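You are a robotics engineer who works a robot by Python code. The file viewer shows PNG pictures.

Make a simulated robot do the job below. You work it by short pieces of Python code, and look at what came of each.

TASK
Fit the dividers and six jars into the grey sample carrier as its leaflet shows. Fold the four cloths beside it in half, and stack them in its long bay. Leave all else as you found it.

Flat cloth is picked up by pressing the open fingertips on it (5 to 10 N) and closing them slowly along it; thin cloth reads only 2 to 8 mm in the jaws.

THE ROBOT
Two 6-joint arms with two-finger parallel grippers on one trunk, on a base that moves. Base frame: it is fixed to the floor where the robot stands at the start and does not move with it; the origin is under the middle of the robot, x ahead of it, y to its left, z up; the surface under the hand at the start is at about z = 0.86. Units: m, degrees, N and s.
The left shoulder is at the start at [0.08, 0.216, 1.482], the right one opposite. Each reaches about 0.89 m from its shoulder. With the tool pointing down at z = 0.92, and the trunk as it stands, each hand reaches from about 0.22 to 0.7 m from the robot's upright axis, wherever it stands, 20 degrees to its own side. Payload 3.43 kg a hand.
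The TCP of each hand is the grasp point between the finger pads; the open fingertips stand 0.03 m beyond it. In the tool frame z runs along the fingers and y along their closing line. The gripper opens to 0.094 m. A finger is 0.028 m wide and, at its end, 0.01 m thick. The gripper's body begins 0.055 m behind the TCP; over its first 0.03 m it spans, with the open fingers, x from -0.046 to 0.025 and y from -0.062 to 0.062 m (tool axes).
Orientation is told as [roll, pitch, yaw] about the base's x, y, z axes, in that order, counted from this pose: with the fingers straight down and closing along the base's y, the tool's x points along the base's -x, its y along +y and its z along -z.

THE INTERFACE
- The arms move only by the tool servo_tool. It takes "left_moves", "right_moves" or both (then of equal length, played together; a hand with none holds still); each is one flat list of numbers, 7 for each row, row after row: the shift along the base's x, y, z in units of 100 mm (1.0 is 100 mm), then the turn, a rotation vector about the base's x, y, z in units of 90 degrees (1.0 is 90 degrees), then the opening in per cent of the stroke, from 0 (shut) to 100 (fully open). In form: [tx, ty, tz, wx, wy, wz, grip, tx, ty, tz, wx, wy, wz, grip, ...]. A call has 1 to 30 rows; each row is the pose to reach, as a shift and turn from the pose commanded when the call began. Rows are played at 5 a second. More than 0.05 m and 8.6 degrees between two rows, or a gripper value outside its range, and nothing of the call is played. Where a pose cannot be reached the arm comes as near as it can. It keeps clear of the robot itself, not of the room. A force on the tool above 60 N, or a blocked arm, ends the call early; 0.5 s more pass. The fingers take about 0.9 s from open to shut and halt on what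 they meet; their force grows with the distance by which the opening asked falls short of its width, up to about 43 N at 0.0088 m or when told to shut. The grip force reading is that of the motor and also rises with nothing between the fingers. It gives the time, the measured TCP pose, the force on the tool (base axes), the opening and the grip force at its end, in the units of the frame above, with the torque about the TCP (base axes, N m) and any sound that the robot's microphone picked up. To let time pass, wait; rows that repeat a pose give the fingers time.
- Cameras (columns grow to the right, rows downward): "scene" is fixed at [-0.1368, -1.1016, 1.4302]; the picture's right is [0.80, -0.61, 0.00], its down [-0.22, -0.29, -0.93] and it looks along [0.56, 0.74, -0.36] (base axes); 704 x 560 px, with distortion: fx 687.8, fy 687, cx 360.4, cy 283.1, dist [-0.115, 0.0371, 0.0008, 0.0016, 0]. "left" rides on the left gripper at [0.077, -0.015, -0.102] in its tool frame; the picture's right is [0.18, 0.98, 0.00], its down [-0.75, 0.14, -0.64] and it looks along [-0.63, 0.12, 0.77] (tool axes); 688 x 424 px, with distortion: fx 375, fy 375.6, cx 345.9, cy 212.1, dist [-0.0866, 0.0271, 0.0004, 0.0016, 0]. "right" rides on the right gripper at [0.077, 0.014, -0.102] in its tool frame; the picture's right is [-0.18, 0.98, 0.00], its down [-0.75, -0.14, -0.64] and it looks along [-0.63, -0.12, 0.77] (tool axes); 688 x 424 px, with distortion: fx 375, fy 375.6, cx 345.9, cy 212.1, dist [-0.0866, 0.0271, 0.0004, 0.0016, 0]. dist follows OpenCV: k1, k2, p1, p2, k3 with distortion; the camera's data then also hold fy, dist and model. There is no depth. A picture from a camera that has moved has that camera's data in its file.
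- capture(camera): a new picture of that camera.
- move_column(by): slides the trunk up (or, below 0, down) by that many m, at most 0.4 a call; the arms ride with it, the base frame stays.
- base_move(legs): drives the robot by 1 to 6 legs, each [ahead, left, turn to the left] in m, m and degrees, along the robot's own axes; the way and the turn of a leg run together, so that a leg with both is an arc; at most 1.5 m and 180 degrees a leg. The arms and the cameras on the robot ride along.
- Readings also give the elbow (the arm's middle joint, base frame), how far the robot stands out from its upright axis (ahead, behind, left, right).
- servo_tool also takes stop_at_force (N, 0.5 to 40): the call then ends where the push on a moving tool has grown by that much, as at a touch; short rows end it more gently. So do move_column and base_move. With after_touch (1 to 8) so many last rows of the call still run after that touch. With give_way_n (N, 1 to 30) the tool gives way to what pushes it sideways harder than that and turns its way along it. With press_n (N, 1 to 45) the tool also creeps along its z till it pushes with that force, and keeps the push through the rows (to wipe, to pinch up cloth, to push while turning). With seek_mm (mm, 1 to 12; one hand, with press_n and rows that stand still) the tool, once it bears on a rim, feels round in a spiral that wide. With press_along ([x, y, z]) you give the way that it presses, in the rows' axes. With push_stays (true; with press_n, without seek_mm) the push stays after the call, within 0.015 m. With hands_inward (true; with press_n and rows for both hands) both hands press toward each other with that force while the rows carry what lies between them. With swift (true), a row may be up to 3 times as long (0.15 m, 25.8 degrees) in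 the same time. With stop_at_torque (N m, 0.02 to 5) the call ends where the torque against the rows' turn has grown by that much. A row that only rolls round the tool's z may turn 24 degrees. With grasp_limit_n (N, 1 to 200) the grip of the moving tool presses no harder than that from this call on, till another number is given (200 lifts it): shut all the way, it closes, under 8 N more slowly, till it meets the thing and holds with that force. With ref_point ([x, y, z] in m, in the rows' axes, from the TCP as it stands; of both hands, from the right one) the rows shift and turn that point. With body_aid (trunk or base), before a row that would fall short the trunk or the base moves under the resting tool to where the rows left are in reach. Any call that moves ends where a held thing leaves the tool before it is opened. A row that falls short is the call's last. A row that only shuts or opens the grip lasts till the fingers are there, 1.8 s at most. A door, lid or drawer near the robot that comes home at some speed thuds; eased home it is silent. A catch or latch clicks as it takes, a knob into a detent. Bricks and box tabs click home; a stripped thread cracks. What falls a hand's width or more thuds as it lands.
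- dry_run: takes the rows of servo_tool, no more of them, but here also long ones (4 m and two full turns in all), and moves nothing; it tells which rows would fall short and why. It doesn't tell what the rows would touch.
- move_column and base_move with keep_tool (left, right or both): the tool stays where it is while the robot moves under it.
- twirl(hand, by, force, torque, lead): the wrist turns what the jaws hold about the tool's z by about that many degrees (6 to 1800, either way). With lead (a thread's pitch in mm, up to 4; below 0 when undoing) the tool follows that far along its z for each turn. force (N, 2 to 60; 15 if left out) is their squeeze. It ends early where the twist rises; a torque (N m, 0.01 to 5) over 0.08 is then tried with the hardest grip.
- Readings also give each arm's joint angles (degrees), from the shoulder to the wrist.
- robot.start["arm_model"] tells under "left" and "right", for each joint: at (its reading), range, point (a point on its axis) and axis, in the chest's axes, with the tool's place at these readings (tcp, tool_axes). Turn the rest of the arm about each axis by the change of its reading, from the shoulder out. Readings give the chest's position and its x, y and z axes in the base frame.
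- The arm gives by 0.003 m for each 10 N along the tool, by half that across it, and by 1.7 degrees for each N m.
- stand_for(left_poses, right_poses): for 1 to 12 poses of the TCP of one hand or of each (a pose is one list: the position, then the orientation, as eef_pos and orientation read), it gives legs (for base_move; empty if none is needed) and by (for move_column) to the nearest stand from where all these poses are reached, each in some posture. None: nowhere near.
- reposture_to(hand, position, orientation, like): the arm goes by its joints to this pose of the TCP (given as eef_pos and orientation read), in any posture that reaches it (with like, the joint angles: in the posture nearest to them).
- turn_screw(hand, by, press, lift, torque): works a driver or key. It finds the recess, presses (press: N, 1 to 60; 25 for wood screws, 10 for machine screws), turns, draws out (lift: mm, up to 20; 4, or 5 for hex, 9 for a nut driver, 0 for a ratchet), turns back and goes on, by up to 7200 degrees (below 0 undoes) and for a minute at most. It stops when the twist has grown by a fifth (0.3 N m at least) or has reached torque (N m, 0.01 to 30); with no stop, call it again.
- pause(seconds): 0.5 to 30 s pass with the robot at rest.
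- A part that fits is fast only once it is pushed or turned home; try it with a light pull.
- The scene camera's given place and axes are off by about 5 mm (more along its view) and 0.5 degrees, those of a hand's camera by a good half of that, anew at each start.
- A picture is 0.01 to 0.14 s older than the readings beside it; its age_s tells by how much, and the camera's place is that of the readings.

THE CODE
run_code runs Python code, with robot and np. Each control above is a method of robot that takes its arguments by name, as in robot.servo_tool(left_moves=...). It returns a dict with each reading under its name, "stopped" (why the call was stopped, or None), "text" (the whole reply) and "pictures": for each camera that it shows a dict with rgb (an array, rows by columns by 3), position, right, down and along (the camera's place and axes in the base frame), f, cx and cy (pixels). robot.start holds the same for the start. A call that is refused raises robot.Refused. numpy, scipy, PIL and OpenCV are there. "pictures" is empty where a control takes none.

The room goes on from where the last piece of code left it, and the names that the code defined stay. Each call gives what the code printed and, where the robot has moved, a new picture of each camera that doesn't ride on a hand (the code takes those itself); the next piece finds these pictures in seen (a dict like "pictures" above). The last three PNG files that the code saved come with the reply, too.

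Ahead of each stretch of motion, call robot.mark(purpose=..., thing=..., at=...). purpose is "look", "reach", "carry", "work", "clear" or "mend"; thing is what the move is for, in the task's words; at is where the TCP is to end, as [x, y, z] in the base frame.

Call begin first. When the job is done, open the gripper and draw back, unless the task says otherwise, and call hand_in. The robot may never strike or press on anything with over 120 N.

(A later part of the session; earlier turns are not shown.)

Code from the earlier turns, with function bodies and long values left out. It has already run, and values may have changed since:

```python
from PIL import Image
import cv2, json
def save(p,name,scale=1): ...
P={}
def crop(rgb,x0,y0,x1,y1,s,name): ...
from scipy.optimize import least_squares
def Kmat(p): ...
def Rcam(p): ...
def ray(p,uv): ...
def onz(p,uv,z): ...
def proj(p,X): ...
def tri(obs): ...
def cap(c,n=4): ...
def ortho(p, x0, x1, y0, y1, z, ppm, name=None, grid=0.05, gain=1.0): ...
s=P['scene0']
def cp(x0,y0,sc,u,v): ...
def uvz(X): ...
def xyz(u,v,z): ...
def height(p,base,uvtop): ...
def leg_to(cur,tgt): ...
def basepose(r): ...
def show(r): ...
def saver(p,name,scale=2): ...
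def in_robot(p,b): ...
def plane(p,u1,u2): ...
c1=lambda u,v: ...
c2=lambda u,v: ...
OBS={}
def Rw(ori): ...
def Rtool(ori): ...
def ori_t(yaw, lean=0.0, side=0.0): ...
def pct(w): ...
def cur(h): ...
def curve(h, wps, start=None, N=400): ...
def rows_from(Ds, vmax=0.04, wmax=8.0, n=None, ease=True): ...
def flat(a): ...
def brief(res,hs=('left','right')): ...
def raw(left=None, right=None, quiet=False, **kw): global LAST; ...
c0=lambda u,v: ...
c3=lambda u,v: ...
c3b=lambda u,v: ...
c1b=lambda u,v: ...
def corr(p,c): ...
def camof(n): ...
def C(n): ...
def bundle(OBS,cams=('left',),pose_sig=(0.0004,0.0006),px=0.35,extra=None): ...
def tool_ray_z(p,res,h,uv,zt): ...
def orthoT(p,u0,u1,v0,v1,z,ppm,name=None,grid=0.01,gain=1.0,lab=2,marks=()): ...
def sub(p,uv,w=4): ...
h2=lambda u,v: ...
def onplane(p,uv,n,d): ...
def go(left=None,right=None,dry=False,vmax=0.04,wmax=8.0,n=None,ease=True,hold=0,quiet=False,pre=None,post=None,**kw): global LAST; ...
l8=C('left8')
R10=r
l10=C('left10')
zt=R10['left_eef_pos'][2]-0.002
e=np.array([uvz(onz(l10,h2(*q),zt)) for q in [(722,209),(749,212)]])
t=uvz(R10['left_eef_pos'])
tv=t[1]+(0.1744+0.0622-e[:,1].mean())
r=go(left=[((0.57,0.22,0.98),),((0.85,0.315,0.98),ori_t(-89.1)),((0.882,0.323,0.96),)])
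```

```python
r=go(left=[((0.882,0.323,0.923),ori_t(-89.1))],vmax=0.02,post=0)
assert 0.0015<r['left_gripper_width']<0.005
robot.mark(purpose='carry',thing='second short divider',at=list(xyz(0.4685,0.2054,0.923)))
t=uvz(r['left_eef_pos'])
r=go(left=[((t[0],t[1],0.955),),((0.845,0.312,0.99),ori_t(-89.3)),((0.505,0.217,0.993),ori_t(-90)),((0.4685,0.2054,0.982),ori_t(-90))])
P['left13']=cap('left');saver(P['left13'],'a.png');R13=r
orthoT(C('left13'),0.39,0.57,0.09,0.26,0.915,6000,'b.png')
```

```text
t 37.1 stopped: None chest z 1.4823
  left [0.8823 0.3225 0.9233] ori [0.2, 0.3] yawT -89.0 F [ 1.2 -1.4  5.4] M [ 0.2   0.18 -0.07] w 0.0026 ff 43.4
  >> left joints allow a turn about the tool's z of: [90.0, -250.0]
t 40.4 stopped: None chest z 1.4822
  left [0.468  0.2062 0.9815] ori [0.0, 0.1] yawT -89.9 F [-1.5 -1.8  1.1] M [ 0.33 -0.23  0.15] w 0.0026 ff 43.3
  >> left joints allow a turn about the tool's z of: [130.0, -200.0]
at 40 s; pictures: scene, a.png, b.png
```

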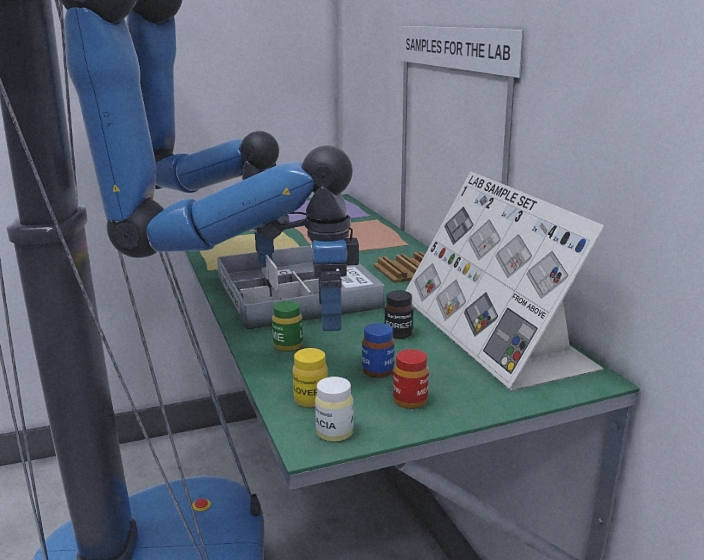

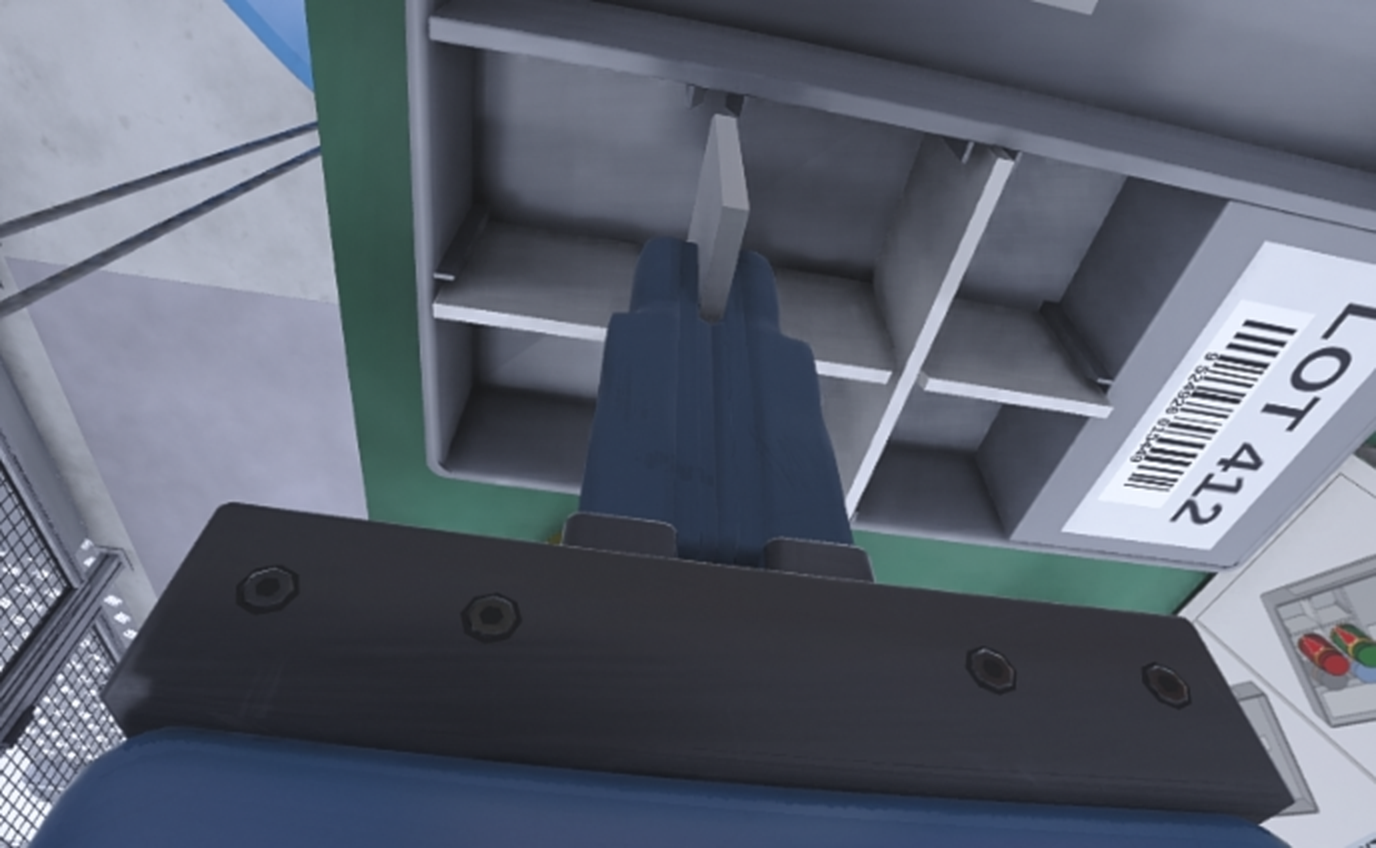

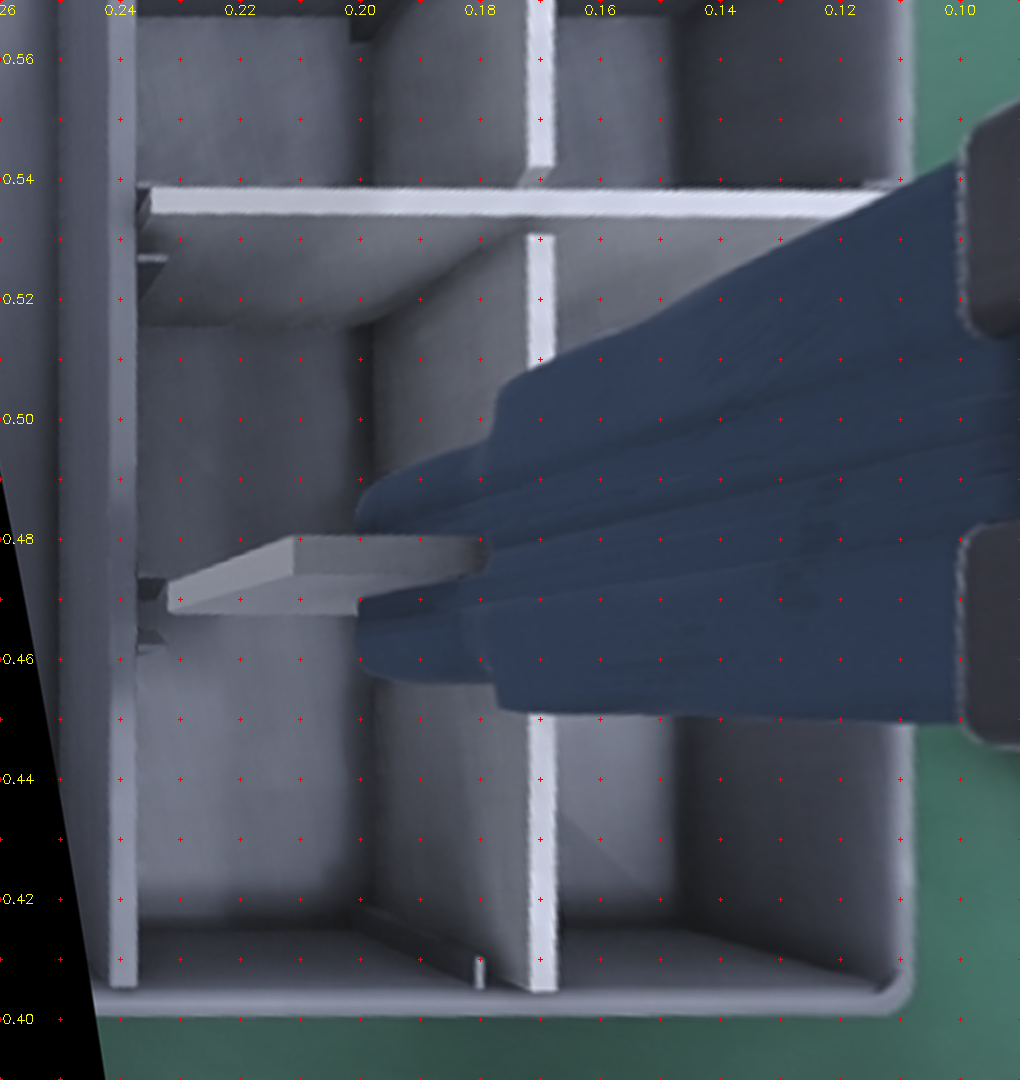

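```python
r=go(left=[((0.4683,0.2053,0.974),ori_t(-90)),((0.4683,0.2053,0.916),)],vmax=0.008,stop_at_force=9)
P['left14']=cap('left');saver(P['left14'],'a.png');R14=r
P['right14']=cap('right')
P['scene14']=cap('scene',10)
crop(P['scene14']['rgb'],255,280,450,450,6,'b.png')
```

```text
t 43.6 stopped: stopped in row 10 (left hand): the force on the tool changed by as much as was asked; the commanded pose now lies on the row's line, as far along as the tool got chest z 1.4822
  left [0.4681 0.2044 0.9232] ori [-0.2, -0.1] yawT -90.3 F [-0.8 -0.4  4.7] M [ 0.09 -0.07  0.05] w 0.0026 ff 42.8
  >> left joints allow a turn about the tool's z of: [130.0, -200.0] | stopped in row 10 (left hand): the force on the tool changed by as much as was asked; the commanded pose now lies on the row's line, as far along as the tool got
at 44 s; pictures: scene, a.png, b.png
```

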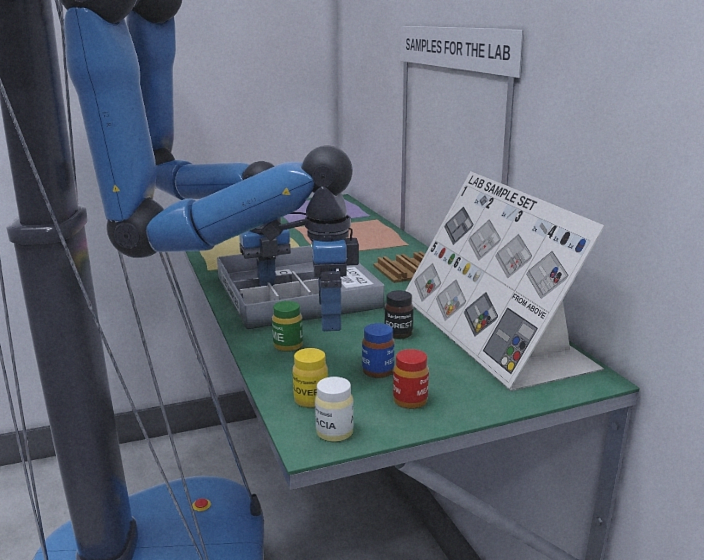

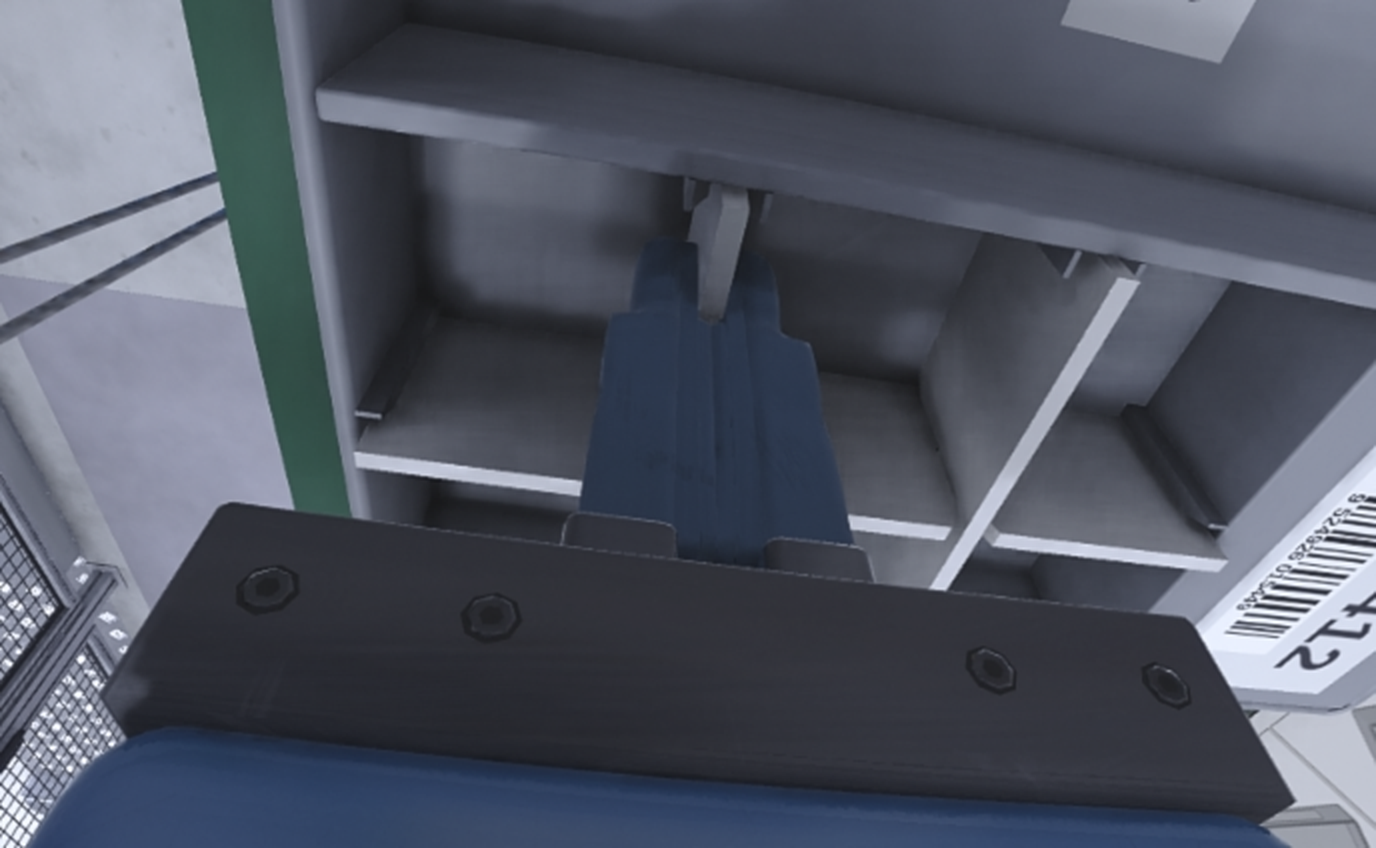

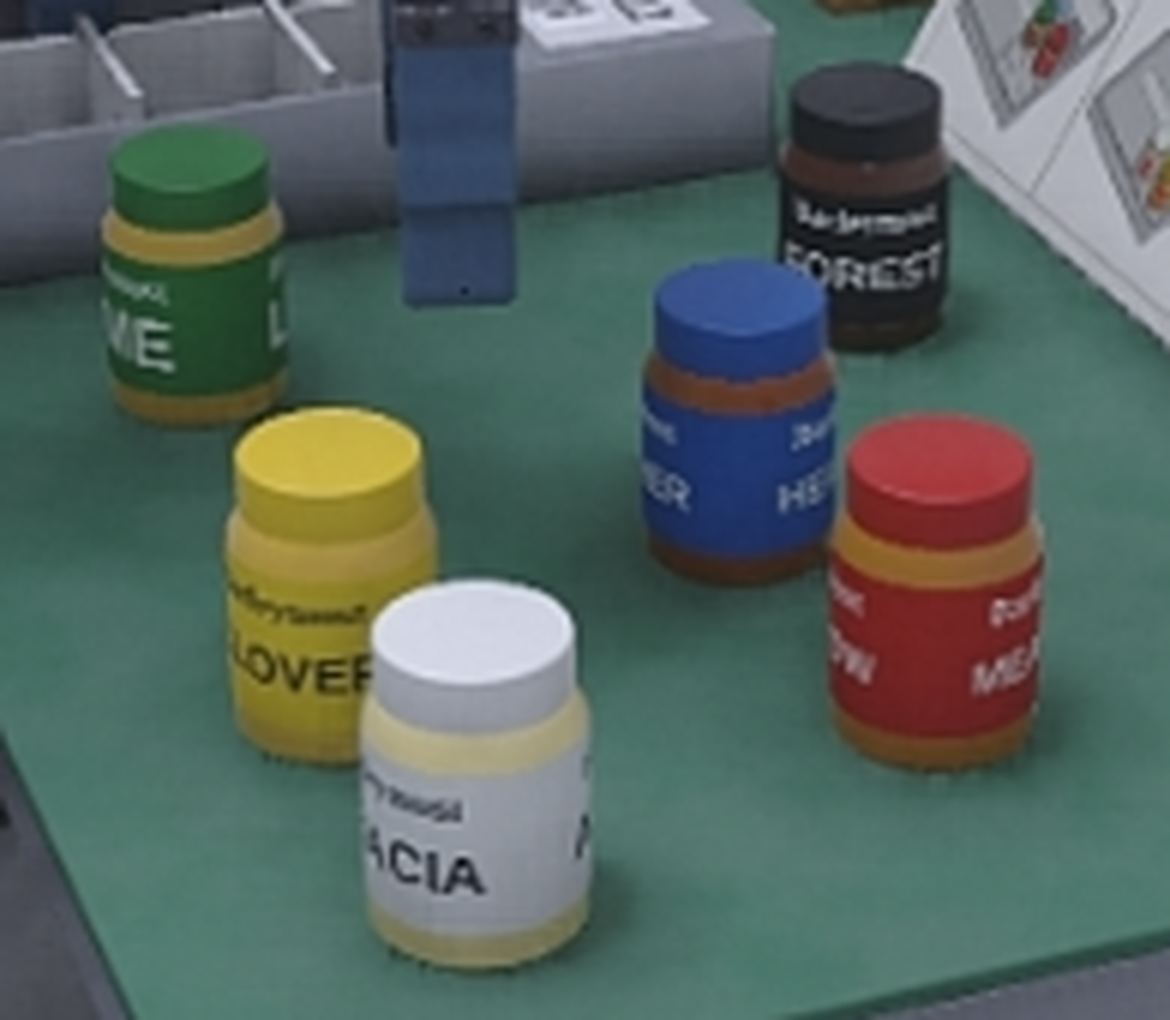

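```python
from scipy.ndimage import map_coordinates
cj=lambda u,v:cp(255,280,6,u,v)
capS=dict(green=cj(191,158),black=cj(867,94),blue=cj(740,297),red=cj(939,457),yellow=cj(327,451),white=cj(472,631))
for k,o in dict(blue=[('right1',h2(802,446)),('right2',h2(811,434))],yellow=[('right0',h2(576,92)),('right2',h2(396,96))],white=[('right1',h2(109,185)),('right2',h2(128,292))],black=[('left6',h2(72,627))],green=[('right0',h2(1345,245))]).items():
    Xk,e=tri([(C(n),q) for n,q in o]+[(s,capS[k])]);print(k,uvz(Xk),e)
for k,q in capS.items(): print(k,uvz(onz(s,q,0.948)))
def edgepts(p,c,rad,angs,win=4):
    # c in uvz ; returns the image points of the strongest edge near the projected circle
    pts=np.array([xyz(c[0]+rad*np.cos(a),c[1]+rad*np.sin(a),c[2]) for a in angs]);pts2=np.array([xyz(c[0]+rad*np.cos(a+.01),c[1]+rad*np.sin(a+.01),c[2]) for a in angs])
    uv=proj(p,pts);tn=proj(p,pts2)-uv;nn=np.c_[tn[:,1],-tn[:,0]];nn/=np.linalg.norm(nn,axis=1,keepdims=True)+1e-9
    ts=np.arange(-win,win+.01,.25);im=cv2.GaussianBlur(p['rgb'].astype(np.float32),(0,0),0.6);out=[]
    H,W=im.shape[:2]
    for a,b in zip(uv,nn):
        if not(3<a[0]<W-4 and 3<a[1]<H-4): continue
        q=a+ts[:,None]*b
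        pr=np.array([map_coordinates(im[...,ch],[q[:,1],q[:,0]],order=1,mode='nearest') for ch in range(3)])
        g=np.linalg.norm(pr[:,4:]-pr[:,:-4],axis=0);i=np.argmax(g)
        if g[i]>8 and 0<i<len(g)-1:
            dd=(g[i-1]-g[i+1])/(2*(g[i-1]-2*g[i]+g[i+1])-1e-9)
            out.append(a+(ts[i+2]+dd*.25)*b)
    return np.array(out)
def fitcap(p,c,rad,freeR=True,mask=None,wins=(8,4,2.5,2)):
    c=np.array(c,float)
    for w in wins:
        E=edgepts(p,c,rad,np.linspace(0,2*np.pi,90,endpoint=False),w)
        if mask is not None: E=E[[not mask[int(round(e[1])),int(round(e[0]))] if 0<=round(e[1])<mask.shape[0] and 0<=round(e[0])<mask.shape[1] else False for e in E]]
        Q=uvz(onz(p,E,c[2]))[:,:2]
        so=least_squares(lambda x:np.r_[(np.linalg.norm(Q-x[:2],axis=1)-(x[2] if freeR else rad))*1e3,(x[2]-rad)*1e2],np.r_[c[:2],rad],loss='cauchy',f_scale=0.3)
        c[:2]=so.x[:2];rad=so.x[2] if freeR else rad
    return c,rad,int((np.abs(so.fun[:-1])<0.4).sum())
for k,n,q in [('blue','right1',h2(802,446)),('blue','right2',h2(811,434)),('yellow','right0',h2(576,92)),('yellow','right1',h2(464,28)),('yellow','right2',h2(396,96)),('white','right0',h2(133,75)),('white','right1',h2(109,185)),('white','right2',h2(128,292))]:
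    for zz in (0.945,0.95):
        print(k,n,fitcap(C(n),uvz(onz(C(n),q,zz)),0.024))
```

```text
blue [ 0.5733 -0.1365  0.9386] [array([1. , 2.9]), array([1.1, 3.7]), array([-1.7,  1.8])]
yellow [ 0.4386 -0.1854  0.9408] [array([2.8, 3.2]), array([-0.8,  5.9]), array([-1.9,  0.9])]
white [ 0.444  -0.284   0.9399] [array([2.2, 3.5]), array([0.9, 3.1]), array([-2.2,  0.8])]
black [ 0.6684 -0.0149  0.9412] [array([-0.2,  1.3]), array([-0.2,  0.4])]
green [0.454  0.0038 0.9448] [array([-4. ,  6.3]), array([-1.8,  0.5])]
green [ 0.4558 -0.0023  0.948 ]
black [ 0.6628 -0.0282  0.948 ]
blue [ 0.571  -0.1495  0.948 ]
red [ 0.5819 -0.2553  0.948 ]
yellow [ 0.4384 -0.197   0.948 ]
white [ 0.4432 -0.2964  0.948 ]
blue right1 (array([ 0.5665, -0.1366,  0.945 ]), np.float64(0.022641048578638395), 73)
blue right1 (array([ 0.5619, -0.1363,  0.95  ]), np.float64(0.02195347228442135), 73)
blue right2 (array([ 0.5663, -0.1355,  0.945 ]), np.float64(0.022586370576128237), 81)
blue right2 (array([ 0.5619, -0.1345,  0.95  ]), np.float64(0.02190122354051936), 81)
yellow right0 (array([ 0.4371, -0.1863,  0.945 ]), np.float64(0.02273468339961735), 66)
yellow right0 (array([ 0.4356, -0.1857,  0.95  ]), np.float64(0.022043241291801637), 66)
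yellow right1 (array([ 0.4381, -0.1839,  0.945 ]), np.float64(0.022718818975923618), 54)
yellow right1 (array([ 0.4375, -0.1823,  0.95  ]), np.float64(0.022028127259458213), 54)
yellow right2 (array([ 0.4379, -0.1828,  0.945 ]), np.float64(0.022669984762011024), 73)
yellow right2 (array([ 0.4375, -0.1804,  0.95  ]), np.float64(0.021981078805389475), 74)
white right0 (array([ 0.4424, -0.2823,  0.945 ]), np.float64(0.0227788351529671), 67)
white right0 (array([ 0.4407, -0.2788,  0.95  ]), np.float64(0.022086451117887217), 67)
white right1 (array([ 0.4435, -0.28  ,  0.945 ]), np.float64(0.02278608352616045), 90)
white right1 (array([ 0.4426, -0.2754,  0.95  ]), np.float64(0.022093523751889266), 90)
white right2 (array([ 0.4432, -0.2788,  0.945 ]), np.float64(0.022754952346613455), 90)
white right2 (array([ 0.4426, -0.2735,  0.95  ]), np.float64(0.022064373691137867), 90)
at 44 s; pictures: none, as the robot has not moved
```

```python
for k,ns in dict(blue=['right1','right2'],yellow=['right0','right1','right2'],white=['right0','right1','right2']).items():
    o=[]
    for n in ns:
        g={'blue':(0.572,-0.137),'yellow':(0.4386,-0.186),'white':(0.444,-0.285)}[k]
        c,rad,m=fitcap(P[n],[g[0],g[1],0.939],0.0235);o.append((n,proj(P[n],xyz(*c))))
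    OBS['cap_'+k]=o+[('scene14',capS[k])]
c,rad,m=fitcap(P['left6'],[0.669,-0.015,0.939],0.0235,freeR=False);print('black',c,m)
OBS['cap_black']=[('left6',proj(P['left6'],xyz(*c))),('scene14',capS['black'])]
c,rad,m=fitcap(P['right0'],[0.456,0.008,0.939],0.0235,freeR=False);print('green',c,m)
OBS['cap_green']=[('right0',proj(P['right0'],xyz(*c))),('scene14',capS['green'])]
cs=lambda u,v:cp(205,215,7,u,v)
OBS['lab_fr'].append(('scene6',cs(1181,481)))
OBS['lab_nr'].append(('scene6',cs(986,510)))
cb=lambda u,v:cp(360,225,12,u,v)
OBS['L_r_front'].append(('scene0',cb(583,456)))
OBS['S2_l_front'].append(('scene0',cb(681,153)))
OBS['rack_r_top'].append(('scene0',cb(398,668)))
OBS['leaf_bl'].append(('scene0',cb(548,792)))
OBS['cl_nl'].append(('scene1',cp(205,225,6,416,272)))
h10=lambda u,v:h2(u,v)
for k,q in dict(lab_nl=(1036,188),lab_fl=(1253,234),lab_fr=(1047,527),lab_nr=(881,505)).items(): OBS[k].append(('left10',sub(P['left10'],h2(*q),3)))
X=bundle(OBS,cams=('left','right','scene'))
S=C('scene14')
JAR={}
for k,q in capS.items():
    print(k,uvz(onz(S,q,0.939)))
orthoT(C('scene8'),0.33,1.0,0.33,1.15,0.865,1500,'a.png',grid=0.05,lab=1)
```

```text
black [ 0.6737 -0.0173  0.939 ] 24
green [0.4547 0.0097 0.939 ] 46
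left mm [-0.5761 -0.0109  1.3017] deg [-0.0395  0.0939 -0.2396] sd [0.4408 1.144  1.3234] [0.0856 0.0895 0.0742]
right mm [0.9323 2.836  0.523 ] deg [ 0.1153  0.0528 -0.3322] sd [1.2208 1.3337 1.4199] [0.2099 0.2015 0.1803]
scene mm [-0.7282  0.8163 -0.0386] deg [ 0.0452 -0.0381 -0.0781] sd [2.8879 3.2029 3.6863] [0.1343 0.1153 0.2042]
{'left0': [0.1, -0.1, 0.1], 'left1': [-0.2, -0.1, 0.1], 'left10': [-0.1, 0.0, -0.0], 'left2': [0.3, 0.0, 0.2], 'left3': [-0.1, 0.1, -0.1], 'left6': [-0.1, -0.1, -0.2], 'left7': [-0.0, 0.2, -0.0], 'right0': [-0.0, 0.1, -0.0], 'right1': [-0.2, -0.1, -0.1], 'right2': [0.3, 0.2, 0.1]}
L_r_back [0.7896 0.1958 0.9198] [[-0.2, -0.2], [0.6, 0.1], [-0.2, 0.2]]
L_r_front [0.7854 0.1957 0.9196] [[-0.4, -0.3], [0.7, 0.1], [-0.2, 0.1], [0.2, -0.1]]
L_n1_r_back [0.7888 0.2528 0.9201] [[-0.1, -0.4], [0.4, 0.2], [-0.1, 0.3]]
L_n1_l_back [0.7886 0.2637 0.9202] [[-0.5, -0.4], [0.6, 0.3], [-0.3, 0.1]]
S1_r_back [0.8375 0.229  0.9196] [[-0.1, -0.2], [0.4, -0.0]]
rack_r_top [0.7654 0.2304 0.8686] [[-0.0, -0.1], [0.3, -0.1], [-0.0, 0.2], [0.6, -0.3]]
rail_r_top [0.7763 0.2306 0.8834] [[0.5, -0.5], [0.2, 0.6], [-0.3, 0.2]]
leaf_bl [0.7457 0.1419 0.8704] [[-0.8, 0.7], [1.0, -0.1], [-3.8, 3.7]]
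L_n2_r_back [0.7877 0.318  0.9208] [[0.4, 0.1], [-0.1, 0.2]]
S2_r_back [0.8855 0.2296 0.9197] [[0.4, -0.1], [-0.1, 0.2]]
S2_l_back [0.8832 0.3544 0.9208] [[0.2, 0.1], [-0.0, 0.1]]
S2_l_front [0.8797 0.3544 0.9201] [[0.3, -0.3], [0.1, 0.3], [-0.1, -0.1]]
rail2_r [0.825  0.2308 0.8824] [[0.5, -0.1], [0.0, 0.3]]
lab_fr [0.6716 0.1193 0.9143] [[0.1, -0.3], [-0.1, -0.2], [0.0, 0.0], [0.0, 0.1]]
lab_fl [0.6715 0.2294 0.9144] [[0.2, 0.2], [-0.5, -0.2], [-0.2, 0.1], [-0.2, -0.0]]
lab_nl [0.6115 0.2294 0.9146] [[0.5, -0.4], [-0.2, 0.4], [-0.0, 0.1]]
lab_nr [0.6114 0.1194 0.9143] [[0.3, -0.2], [-0.1, 0.1], [-0.2, -0.0], [0.2, -0.2], [-0.4, 0.1]]
blk_nr [0.5962 0.1117 0.9136] [[0.4, -0.1], [-0.3, 0.1], [-0.5, -0.2]]
blk_nl [0.5963 0.2365 0.914 ] [[0.0, -0.1], [-0.3, -0.0]]
mid_far [0.6865 0.2422 0.9138] [[-0.4, -0.2], [-0.3, 0.1]]
cl_nr [0.5281 0.2634 0.871 ] [[0.1, -0.0], [-0.1, -0.3]]
cl_fr [0.5628 0.2632 0.8708] [[0.2, -0.1], [-0.2, -0.2]]
cl_nl [0.5277 0.382  0.8721] [[-0.1, -0.1], [0.1, 0.2], [0.1, 0.0]]
cl_fl [0.5629 0.3826 0.8717] [[-0.1, -0.1], [0.1, 0.2]]
rib_nr_f [0.4743 0.1165 0.9153] [[-0.5, -0.6], [-0.0, 0.7]]
rib_fr_n [0.5264 0.1168 0.9151] [[-0.3, -0.3], [-0.1, 0.4]]
rib_nl_f [0.4748 0.2323 0.9136] [[0.0, -0.5], [-0.1, 0.6]]
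rib_fr_bot [0.526  0.1164 0.8719] [[-0.3, -0.3], [-0.0, 0.4]]
rib_nl_bot [0.4613 0.2313 0.8729] [[-0.2, -0.3], [-0.0, 0.4]]
cap_blue [ 0.5758 -0.1373  0.9398] [[-0.5, -0.2], [0.6, 0.3], [-0.1, 0.1]]
cap_yellow [ 0.4416 -0.1856  0.9402] [[-0.0, 0.1], [-0.5, -0.4], [0.7, 0.5], [0.1, 0.0]]
cap_white [ 0.4466 -0.2854  0.9398] [[-0.1, 0.1], [-0.6, -0.4], [0.8, 0.4], [0.1, -0.1]]
cap_black [ 0.6688 -0.0155  0.9403] [[-0.5, -0.1], [0.0, -0.1]]
cap_green [0.459  0.0128 0.9395] [[-0.1, 0.2], [-0.3, 0.1]]
green [0.4599 0.0141 0.939 ]
black [ 0.6699 -0.013   0.939 ]
blue [ 0.5767 -0.1356  0.939 ]
red [ 0.5876 -0.2431  0.939 ]
yellow [ 0.4421 -0.1834  0.939 ]
white [ 0.4469 -0.2843  0.939 ]
at 44 s; pictures: a.png
```

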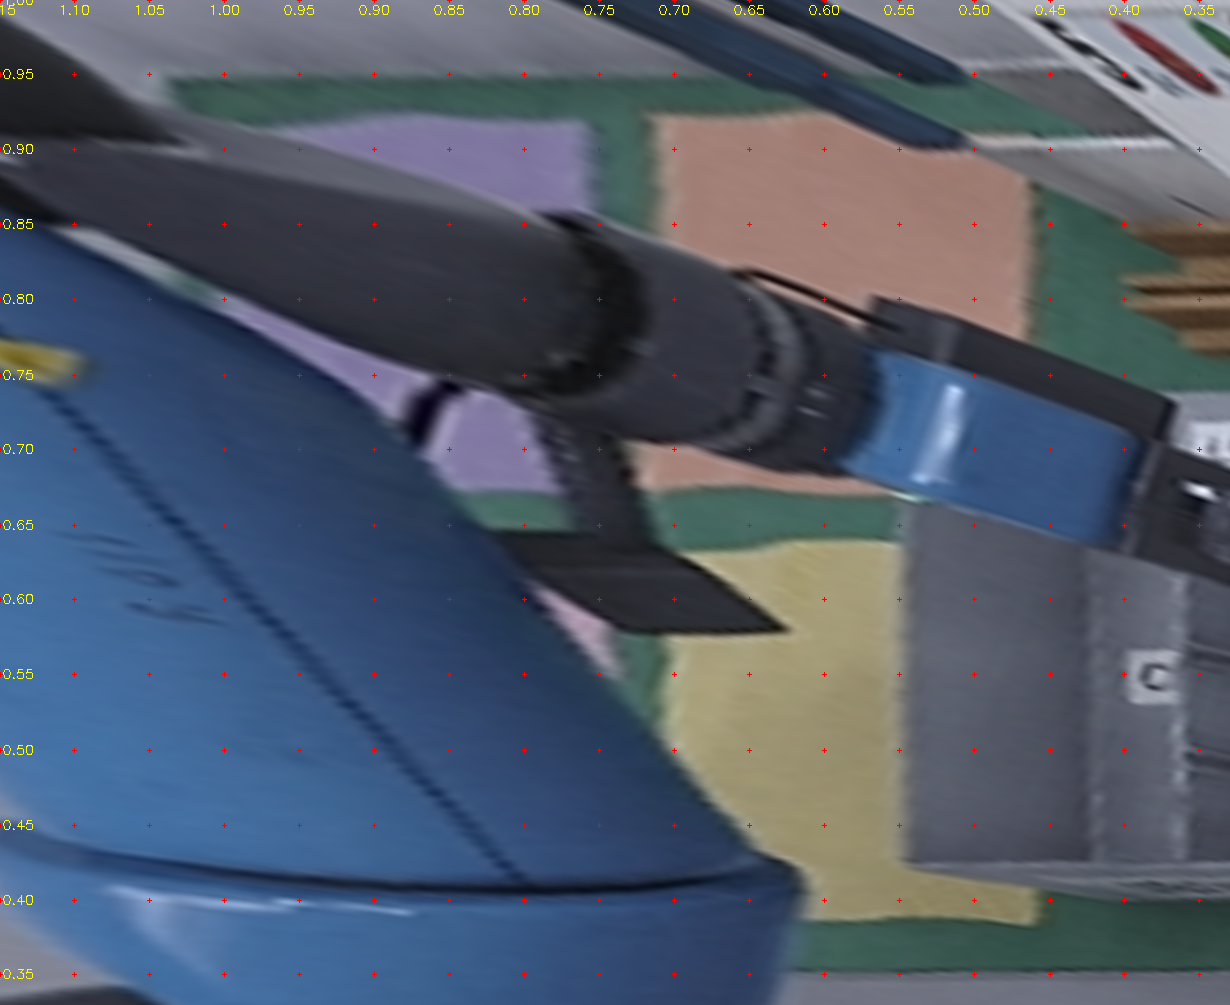

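```python
OBS['leaf_bl']=OBS['leaf_bl'][:2]
JAR=dict(black=(0.6688,-0.0155),blue=(0.5758,-0.1373),red=(0.5868,-0.2448),green=(0.459,0.0128),yellow=(0.4416,-0.1856),white=(0.4466,-0.2854))
CELL=dict(black=(0.566,0.1421),blue=(0.566,0.2065),red=(0.501,0.1421),green=(0.501,0.2065),yellow=(0.436,0.1421),white=(0.436,0.2065))
robot.mark(purpose='clear',thing='second short divider',at=list(xyz(0.468,0.2044,0.968)))
r=go(left=[((0.4681,0.2044,0.968),)],pre=pct(0.028),ease=False,vmax=0.025)
robot.mark(purpose='reach',thing='black jar',at=list(xyz(*JAR['black'],0.957)))
L=[((0.485,0.26,1.0),ori_t(-78)),((0.54,0.56,1.005),ori_t(0),pct(0.06))]
Rr=[((0.53,-0.112,1.008),ori_t(-3)),((*JAR['black'],0.99),ori_t(45),pct(0.07))]
d=go(left=L,right=Rr,dry=True)
if 'every row is in reach' in d['text']:
    r=go(left=L,right=Rr)
    P['left15']=cap('left');P['right15']=cap('right');R15=r;saver(P['left15'],'a.png');saver(P['right15'],'b.png')
    print(fitcap(C('right15'),[*JAR['black'],0.94],0.0233))
```

```text
t 45.0 stopped: None chest z 1.4822
  left [0.4682 0.2046 0.9682] ori [-0.1, -0.2] yawT -90.3 F [-1.1 -0.1  1.9] M [-0.06 -0.2  -0.04] w 0.0278 ff 0.2
  >> left joints allow a turn about the tool's z of: [130.0, -200.0]
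13 rows; left hand would fall short: row 10, 11, 12, 13 (row 10: the arm would meet the robot's body; short by 0.024 m and 6.0 degrees; another posture of the arm reaches the last pose; with body_aid the robot looks for a place from which the rows are in reach)
at 45 s; pictures: scene
```

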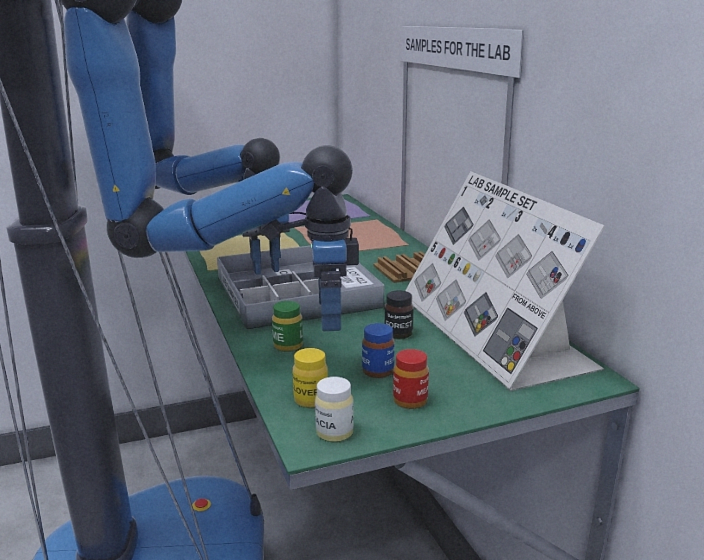

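```python
for L in ([((0.51,0.25,1.0),ori_t(-78)),((0.64,0.55,1.005),ori_t(0),pct(0.06))],[((0.50,0.25,1.0),ori_t(-78)),((0.60,0.56,1.005),ori_t(0),pct(0.06))],[((0.50,0.25,1.0),ori_t(-78)),((0.58,0.56,1.0),ori_t(0),pct(0.06))]):
    d=go(left=L,right=Rr,dry=True)
for k in JAR:
    go(right=[((*JAR[k],1.0),ori_t(45)),((*JAR[k],0.957),),((*JAR[k],1.03),),((*CELL[k],1.03),),((*CELL[k],0.963),)],dry=True,vmax=0.05)
```

```text
13 rows; every row is in reach
13 rows; every row is in reach
13 rows; every row is in reach
16 rows; every row is in reach
20 rows; right hand would fall short: row 12, 13, 14, 15, 16, 18, 19, 20 (row 12: joint 5 at its end (1 is at the shoulder); short by 0.024 m and 0.0 degrees; no clear posture reaches the last pose from here; it does with the base 0.0 m ahead and 0.1 to the left; it does with the tool turned by [13.0, 7.0, 0.0] degrees about the base axes; with body_aid the robot looks for a place from which the rows are in reach)
21 rows; right hand would fall short: row 14, 15, 16, 17, 18, 19, 20, 21 (row 14: joint 5 at its end (1 is at the shoulder); short by 0.048 m and 0.0 degrees; no clear posture reaches the last pose from here; it does with the base 0.071 m ahead and 0.071 to the left; it does with the tool turned by [13.0, 7.0, 0.0] degrees about the base axes; with body_aid the robot looks for a place from which the rows are in reach)
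17 rows; right hand would fall short: row 11, 12, 13, 14, 15, 16, 17 (row 11: joint 5 at its end (1 is at the shoulder); short by 0.012 m and 0.0 degrees; no clear posture reaches the last pose from here; it does with the base 0.0 m ahead and 0.1 to the left; it does with the tool turned by [26.0, 14.0, 0.0] degrees about the base axes; with body_aid the robot looks for a place from which the rows are in reach)
19 rows; right hand would fall short: row 11, 12, 13, 14, 15, 16, 17, 18, 19 (row 11: joint 5 at its end (1 is at the shoulder); short by 0.024 m and 0.0 degrees; no clear posture reaches the last pose from here; it does with the base 0.071 m ahead and 0.071 to the left; it does with the tool turned by [13.0, 7.0, 0.0] degrees about the base axes; with body_aid the robot looks for a place from which the rows are in reach)
23 rows; right hand would fall short: row 11, 12, 13, 14, 15, 16, 17, 18, 19, 20, 21, 22, 23 (row 11: joint 5 at its end (1 is at the shoulder); short by 0.007 m and 0.0 degrees; no clear posture reaches the last pose from here; it does with the base 0.071 m ahead and 0.071 to the left; it does with the tool turned by [29.0, -8.0, 0.0] degrees about the base axes; with body_aid the robot looks for a place from which the rows are in reach)
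at 45 s; pictures: scene
```

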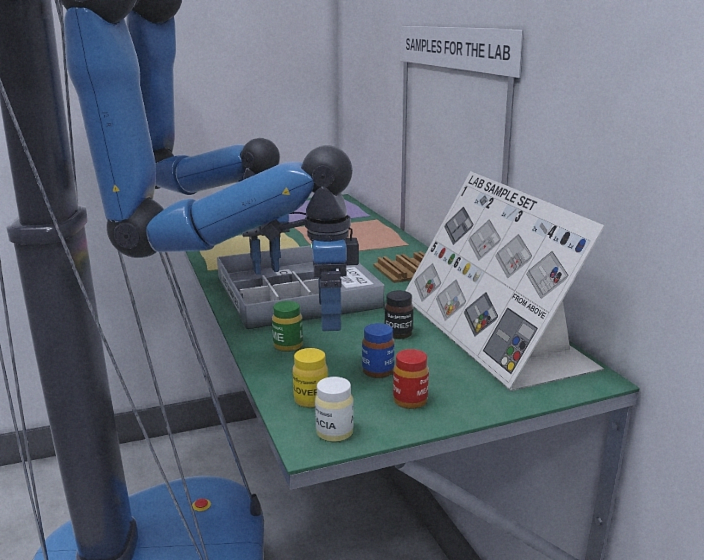

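```python
def overlay(p,circles,name,box=None,sc=4):
    im=p['rgb'];box=box or (0,0,im.shape[1],im.shape[0])
    I=np.array(Image.fromarray(im).crop(box).resize((int((box[2]-box[0])*sc),int((box[3]-box[1])*sc)),Image.LANCZOS))
    for c,rad in circles:
        a=np.linspace(0,2*np.pi,60)
        uv=proj(p,np.array([xyz(c[0]+rad*np.cos(t),c[1]+rad*np.sin(t),c[2]) for t in a]))
        for q in (uv+.5-box[:2])*sc-.5: cv2.circle(I,(int(round(q[0])),int(round(q[1]))),1,(255,0,0),-1)
    Image.fromarray(I).save(name)
j=JAR['white']
overlay(C('right2'),[((*j,0.94),0.0233),((*j,0.926),0.0233),((*j,0.919),0.0265),((*j,0.864),0.024)],'a.png',(0,40,190,200),6)
j=JAR['blue']
overlay(C('right2'),[((*j,0.94),0.0233),((*j,0.926),0.0233),((*j,0.919),0.0265),((*j,0.864),0.024)],'b.png',(335,105,475,255),6)
LEAN=12
def tcp_for(pt,o,d=0.023):
    # TCP (uvz) such that the point d along the fingers lies at pt
    zt=o.apply([0,0,-1.]);return tuple(np.array(pt)-uvz(zt)*d)
oP=ori_t(45,LEAN);print(uvz(oP.apply([0,0,-1.])))
PY=dict(black=20,blue=0,red=0,green=20,yellow=0,white=0)
for k in JAR:
    o=ori_t(PY[k],LEAN)
    go(right=[(tcp_for((*JAR[k],0.975),o),o),(tcp_for((*JAR[k],0.933),o),),(tcp_for((*JAR[k],1.025),o),),(tcp_for((*CELL[k],1.03),oP),oP),(tcp_for((*CELL[k],0.94),oP),)],dry=True,vmax=0.05)
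```

```text
[ 0.147   0.147  -0.9781]
14 rows; every row is in reach
15 rows; right hand would fall short: row 12, 13, 14, 15 (row 12: the arm would meet the other arm; short by 0.022 m and 3.0 degrees; no clear posture reaches the last pose from here; it does with the base 0.0 m ahead and 0.1 to the left; it does with the tool turned by [13.0, 7.0, 3.0] degrees about the base axes; with body_aid the robot looks for a place from which the rows are in reach)
17 rows; right hand would fall short: row 15, 16, 17 (row 15: the arm would meet the other arm; short by 0.027 m and 2.0 degrees; another posture of the arm reaches the last pose; with body_aid the robot looks for a place from which the rows are in reach)
15 rows; right hand would fall short: row 11, 12, 13, 14, 15 (row 11: the arm would meet the other arm; short by 0.018 m and 2.0 degrees; no clear posture reaches the last pose from here; it does with the base 0.071 m ahead and 0.071 to the left; it does with the tool turned by [26.0, 14.0, 6.0] degrees about the base axes; with body_aid the robot looks for a place from which the rows are in reach)
15 rows; every row is in reach
19 rows; right hand would fall short: row 16, 17, 18, 19 (row 16: the arm would meet the other arm; short by 0.042 m and 4.0 degrees; no clear posture reaches the last pose from here; it does with the base 0.071 m ahead and 0.071 to the left; it does with the tool turned by [14.0, -4.0, 2.0] degrees about the base axes; with body_aid the robot looks for a place from which the rows are in reach)
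at 45 s; pictures: scene, a.png, b.png
```

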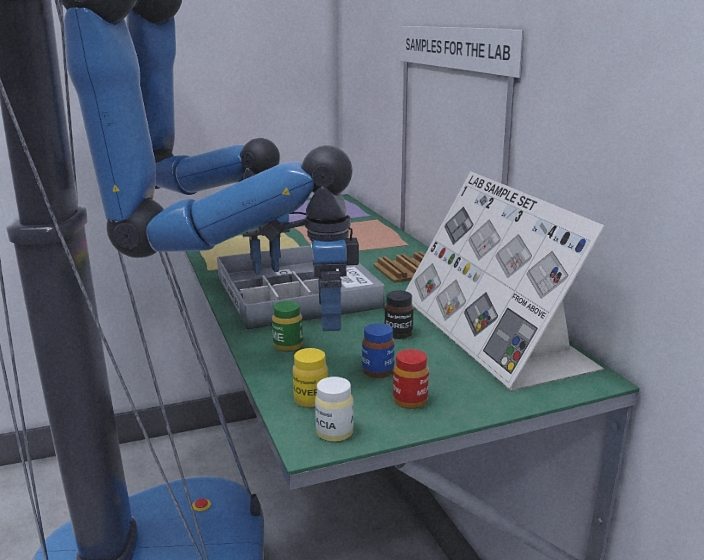

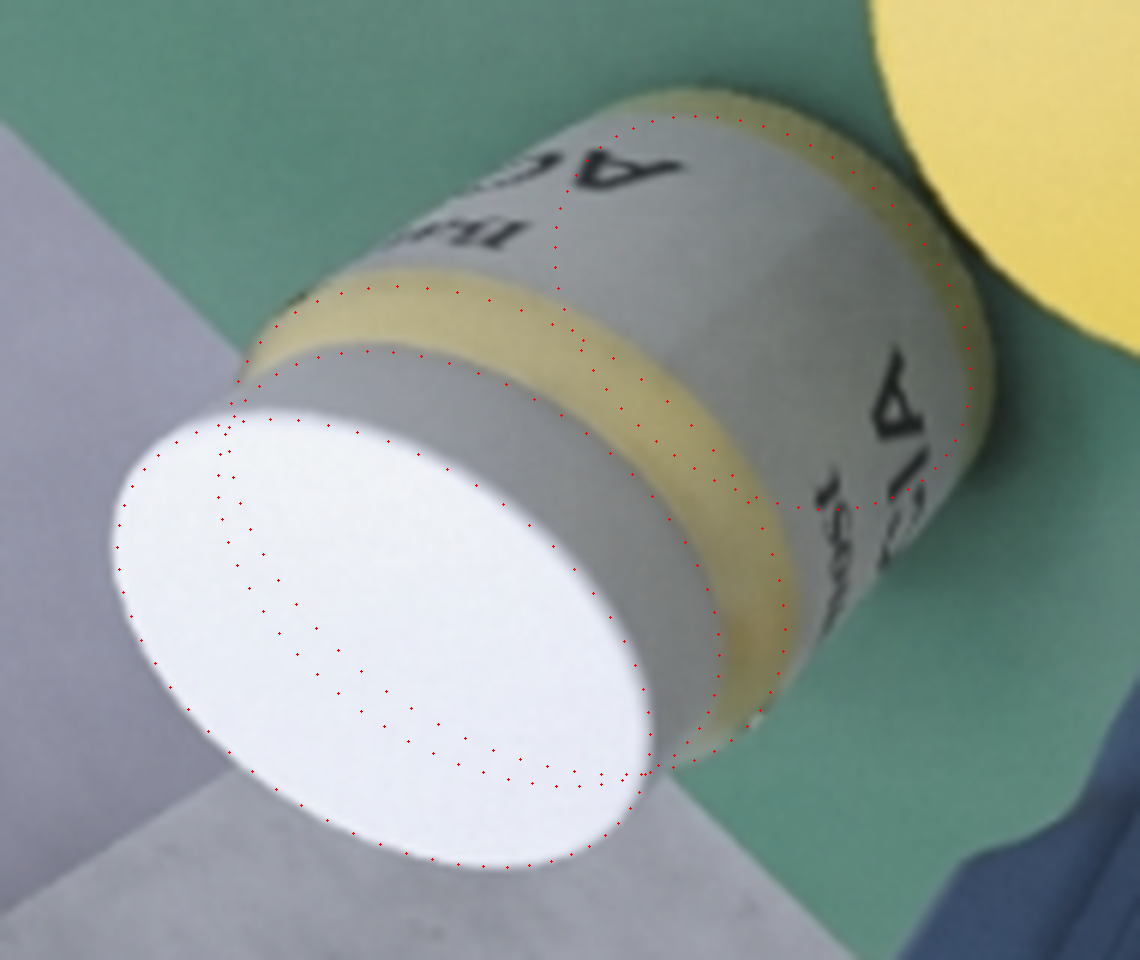

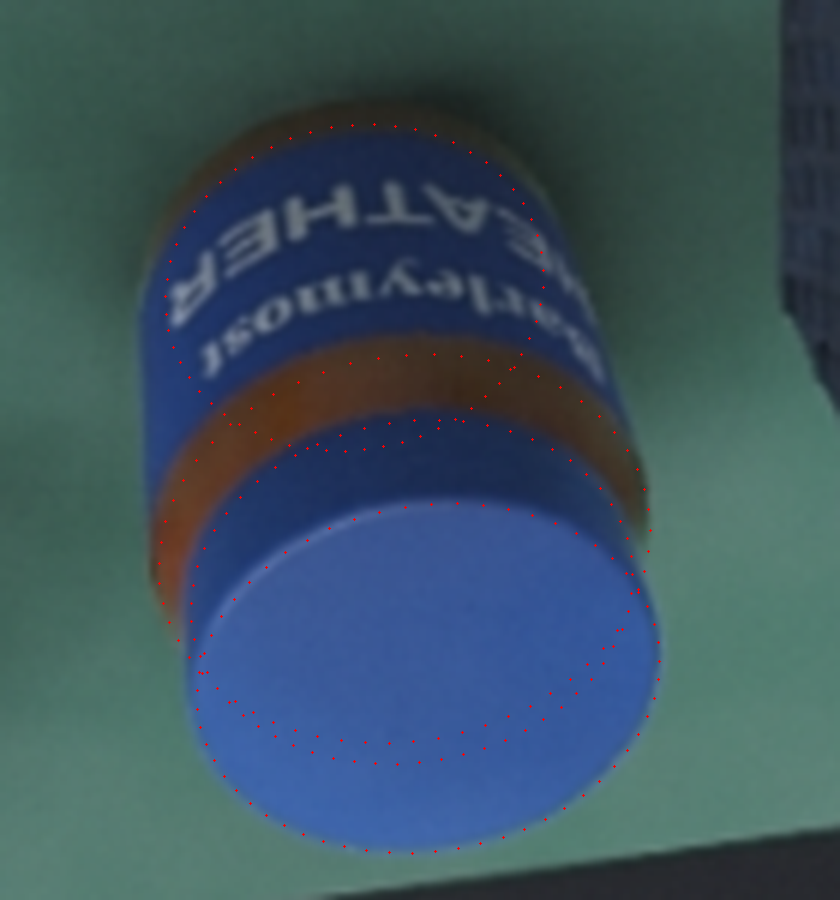

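```python
robot.mark(purpose='reach',thing='black jar',at=list(xyz(*tcp_for((*JAR['black'],0.933),ori_t(30,LEAN)))))
L=[((0.50,0.25,1.0),ori_t(-78)),((0.60,0.57,1.005),ori_t(0),pct(0.06))]
o=ori_t(30,LEAN)
Rr=[((0.53,-0.112,1.008),ori_t(-3,3)),(tcp_for((*JAR['black'],0.968),o),o,pct(0.07))]
d=go(left=L,right=Rr,dry=True)
if 'every row is in reach' in d['text']:
    r=go(left=L,right=Rr)
    P['left15']=cap('left');P['right15']=cap('right');R15=r;saver(P['left15'],'a.png')
    c,rad,m=fitcap(C('right15'),[*JAR['black'],0.94],0.0233);print(c,rad,m)
    overlay(C('right15'),[(c,rad)],'b.png',None,2)
```

```text
13 rows; every row is in reach
t 48.3 stopped: None chest z 1.4822
  left [0.6003 0.57   1.0043] ori [0.0, -0.3] yawT 0.0 F [0.7 2.4 1.3] M [-0.38 -0.06  0.01] w 0.0606 ff 0.2
  right [ 0.665  -0.0179  0.9903] ori [0.1, -11.9] yawT 29.9 F [-0.4  2.5  0.5] M [-0.41  0.07 -0.05] w 0.0689 ff 0.0
  >> left joints allow a turn about the tool's z of: [140.0, -190.0] | right joints allow a turn about the tool's z of: [200.0, -130.0]
[ 0.664  -0.0148  0.94  ] 0.02844814418770964 10
at 48 s; pictures: scene, a.png, b.png
```

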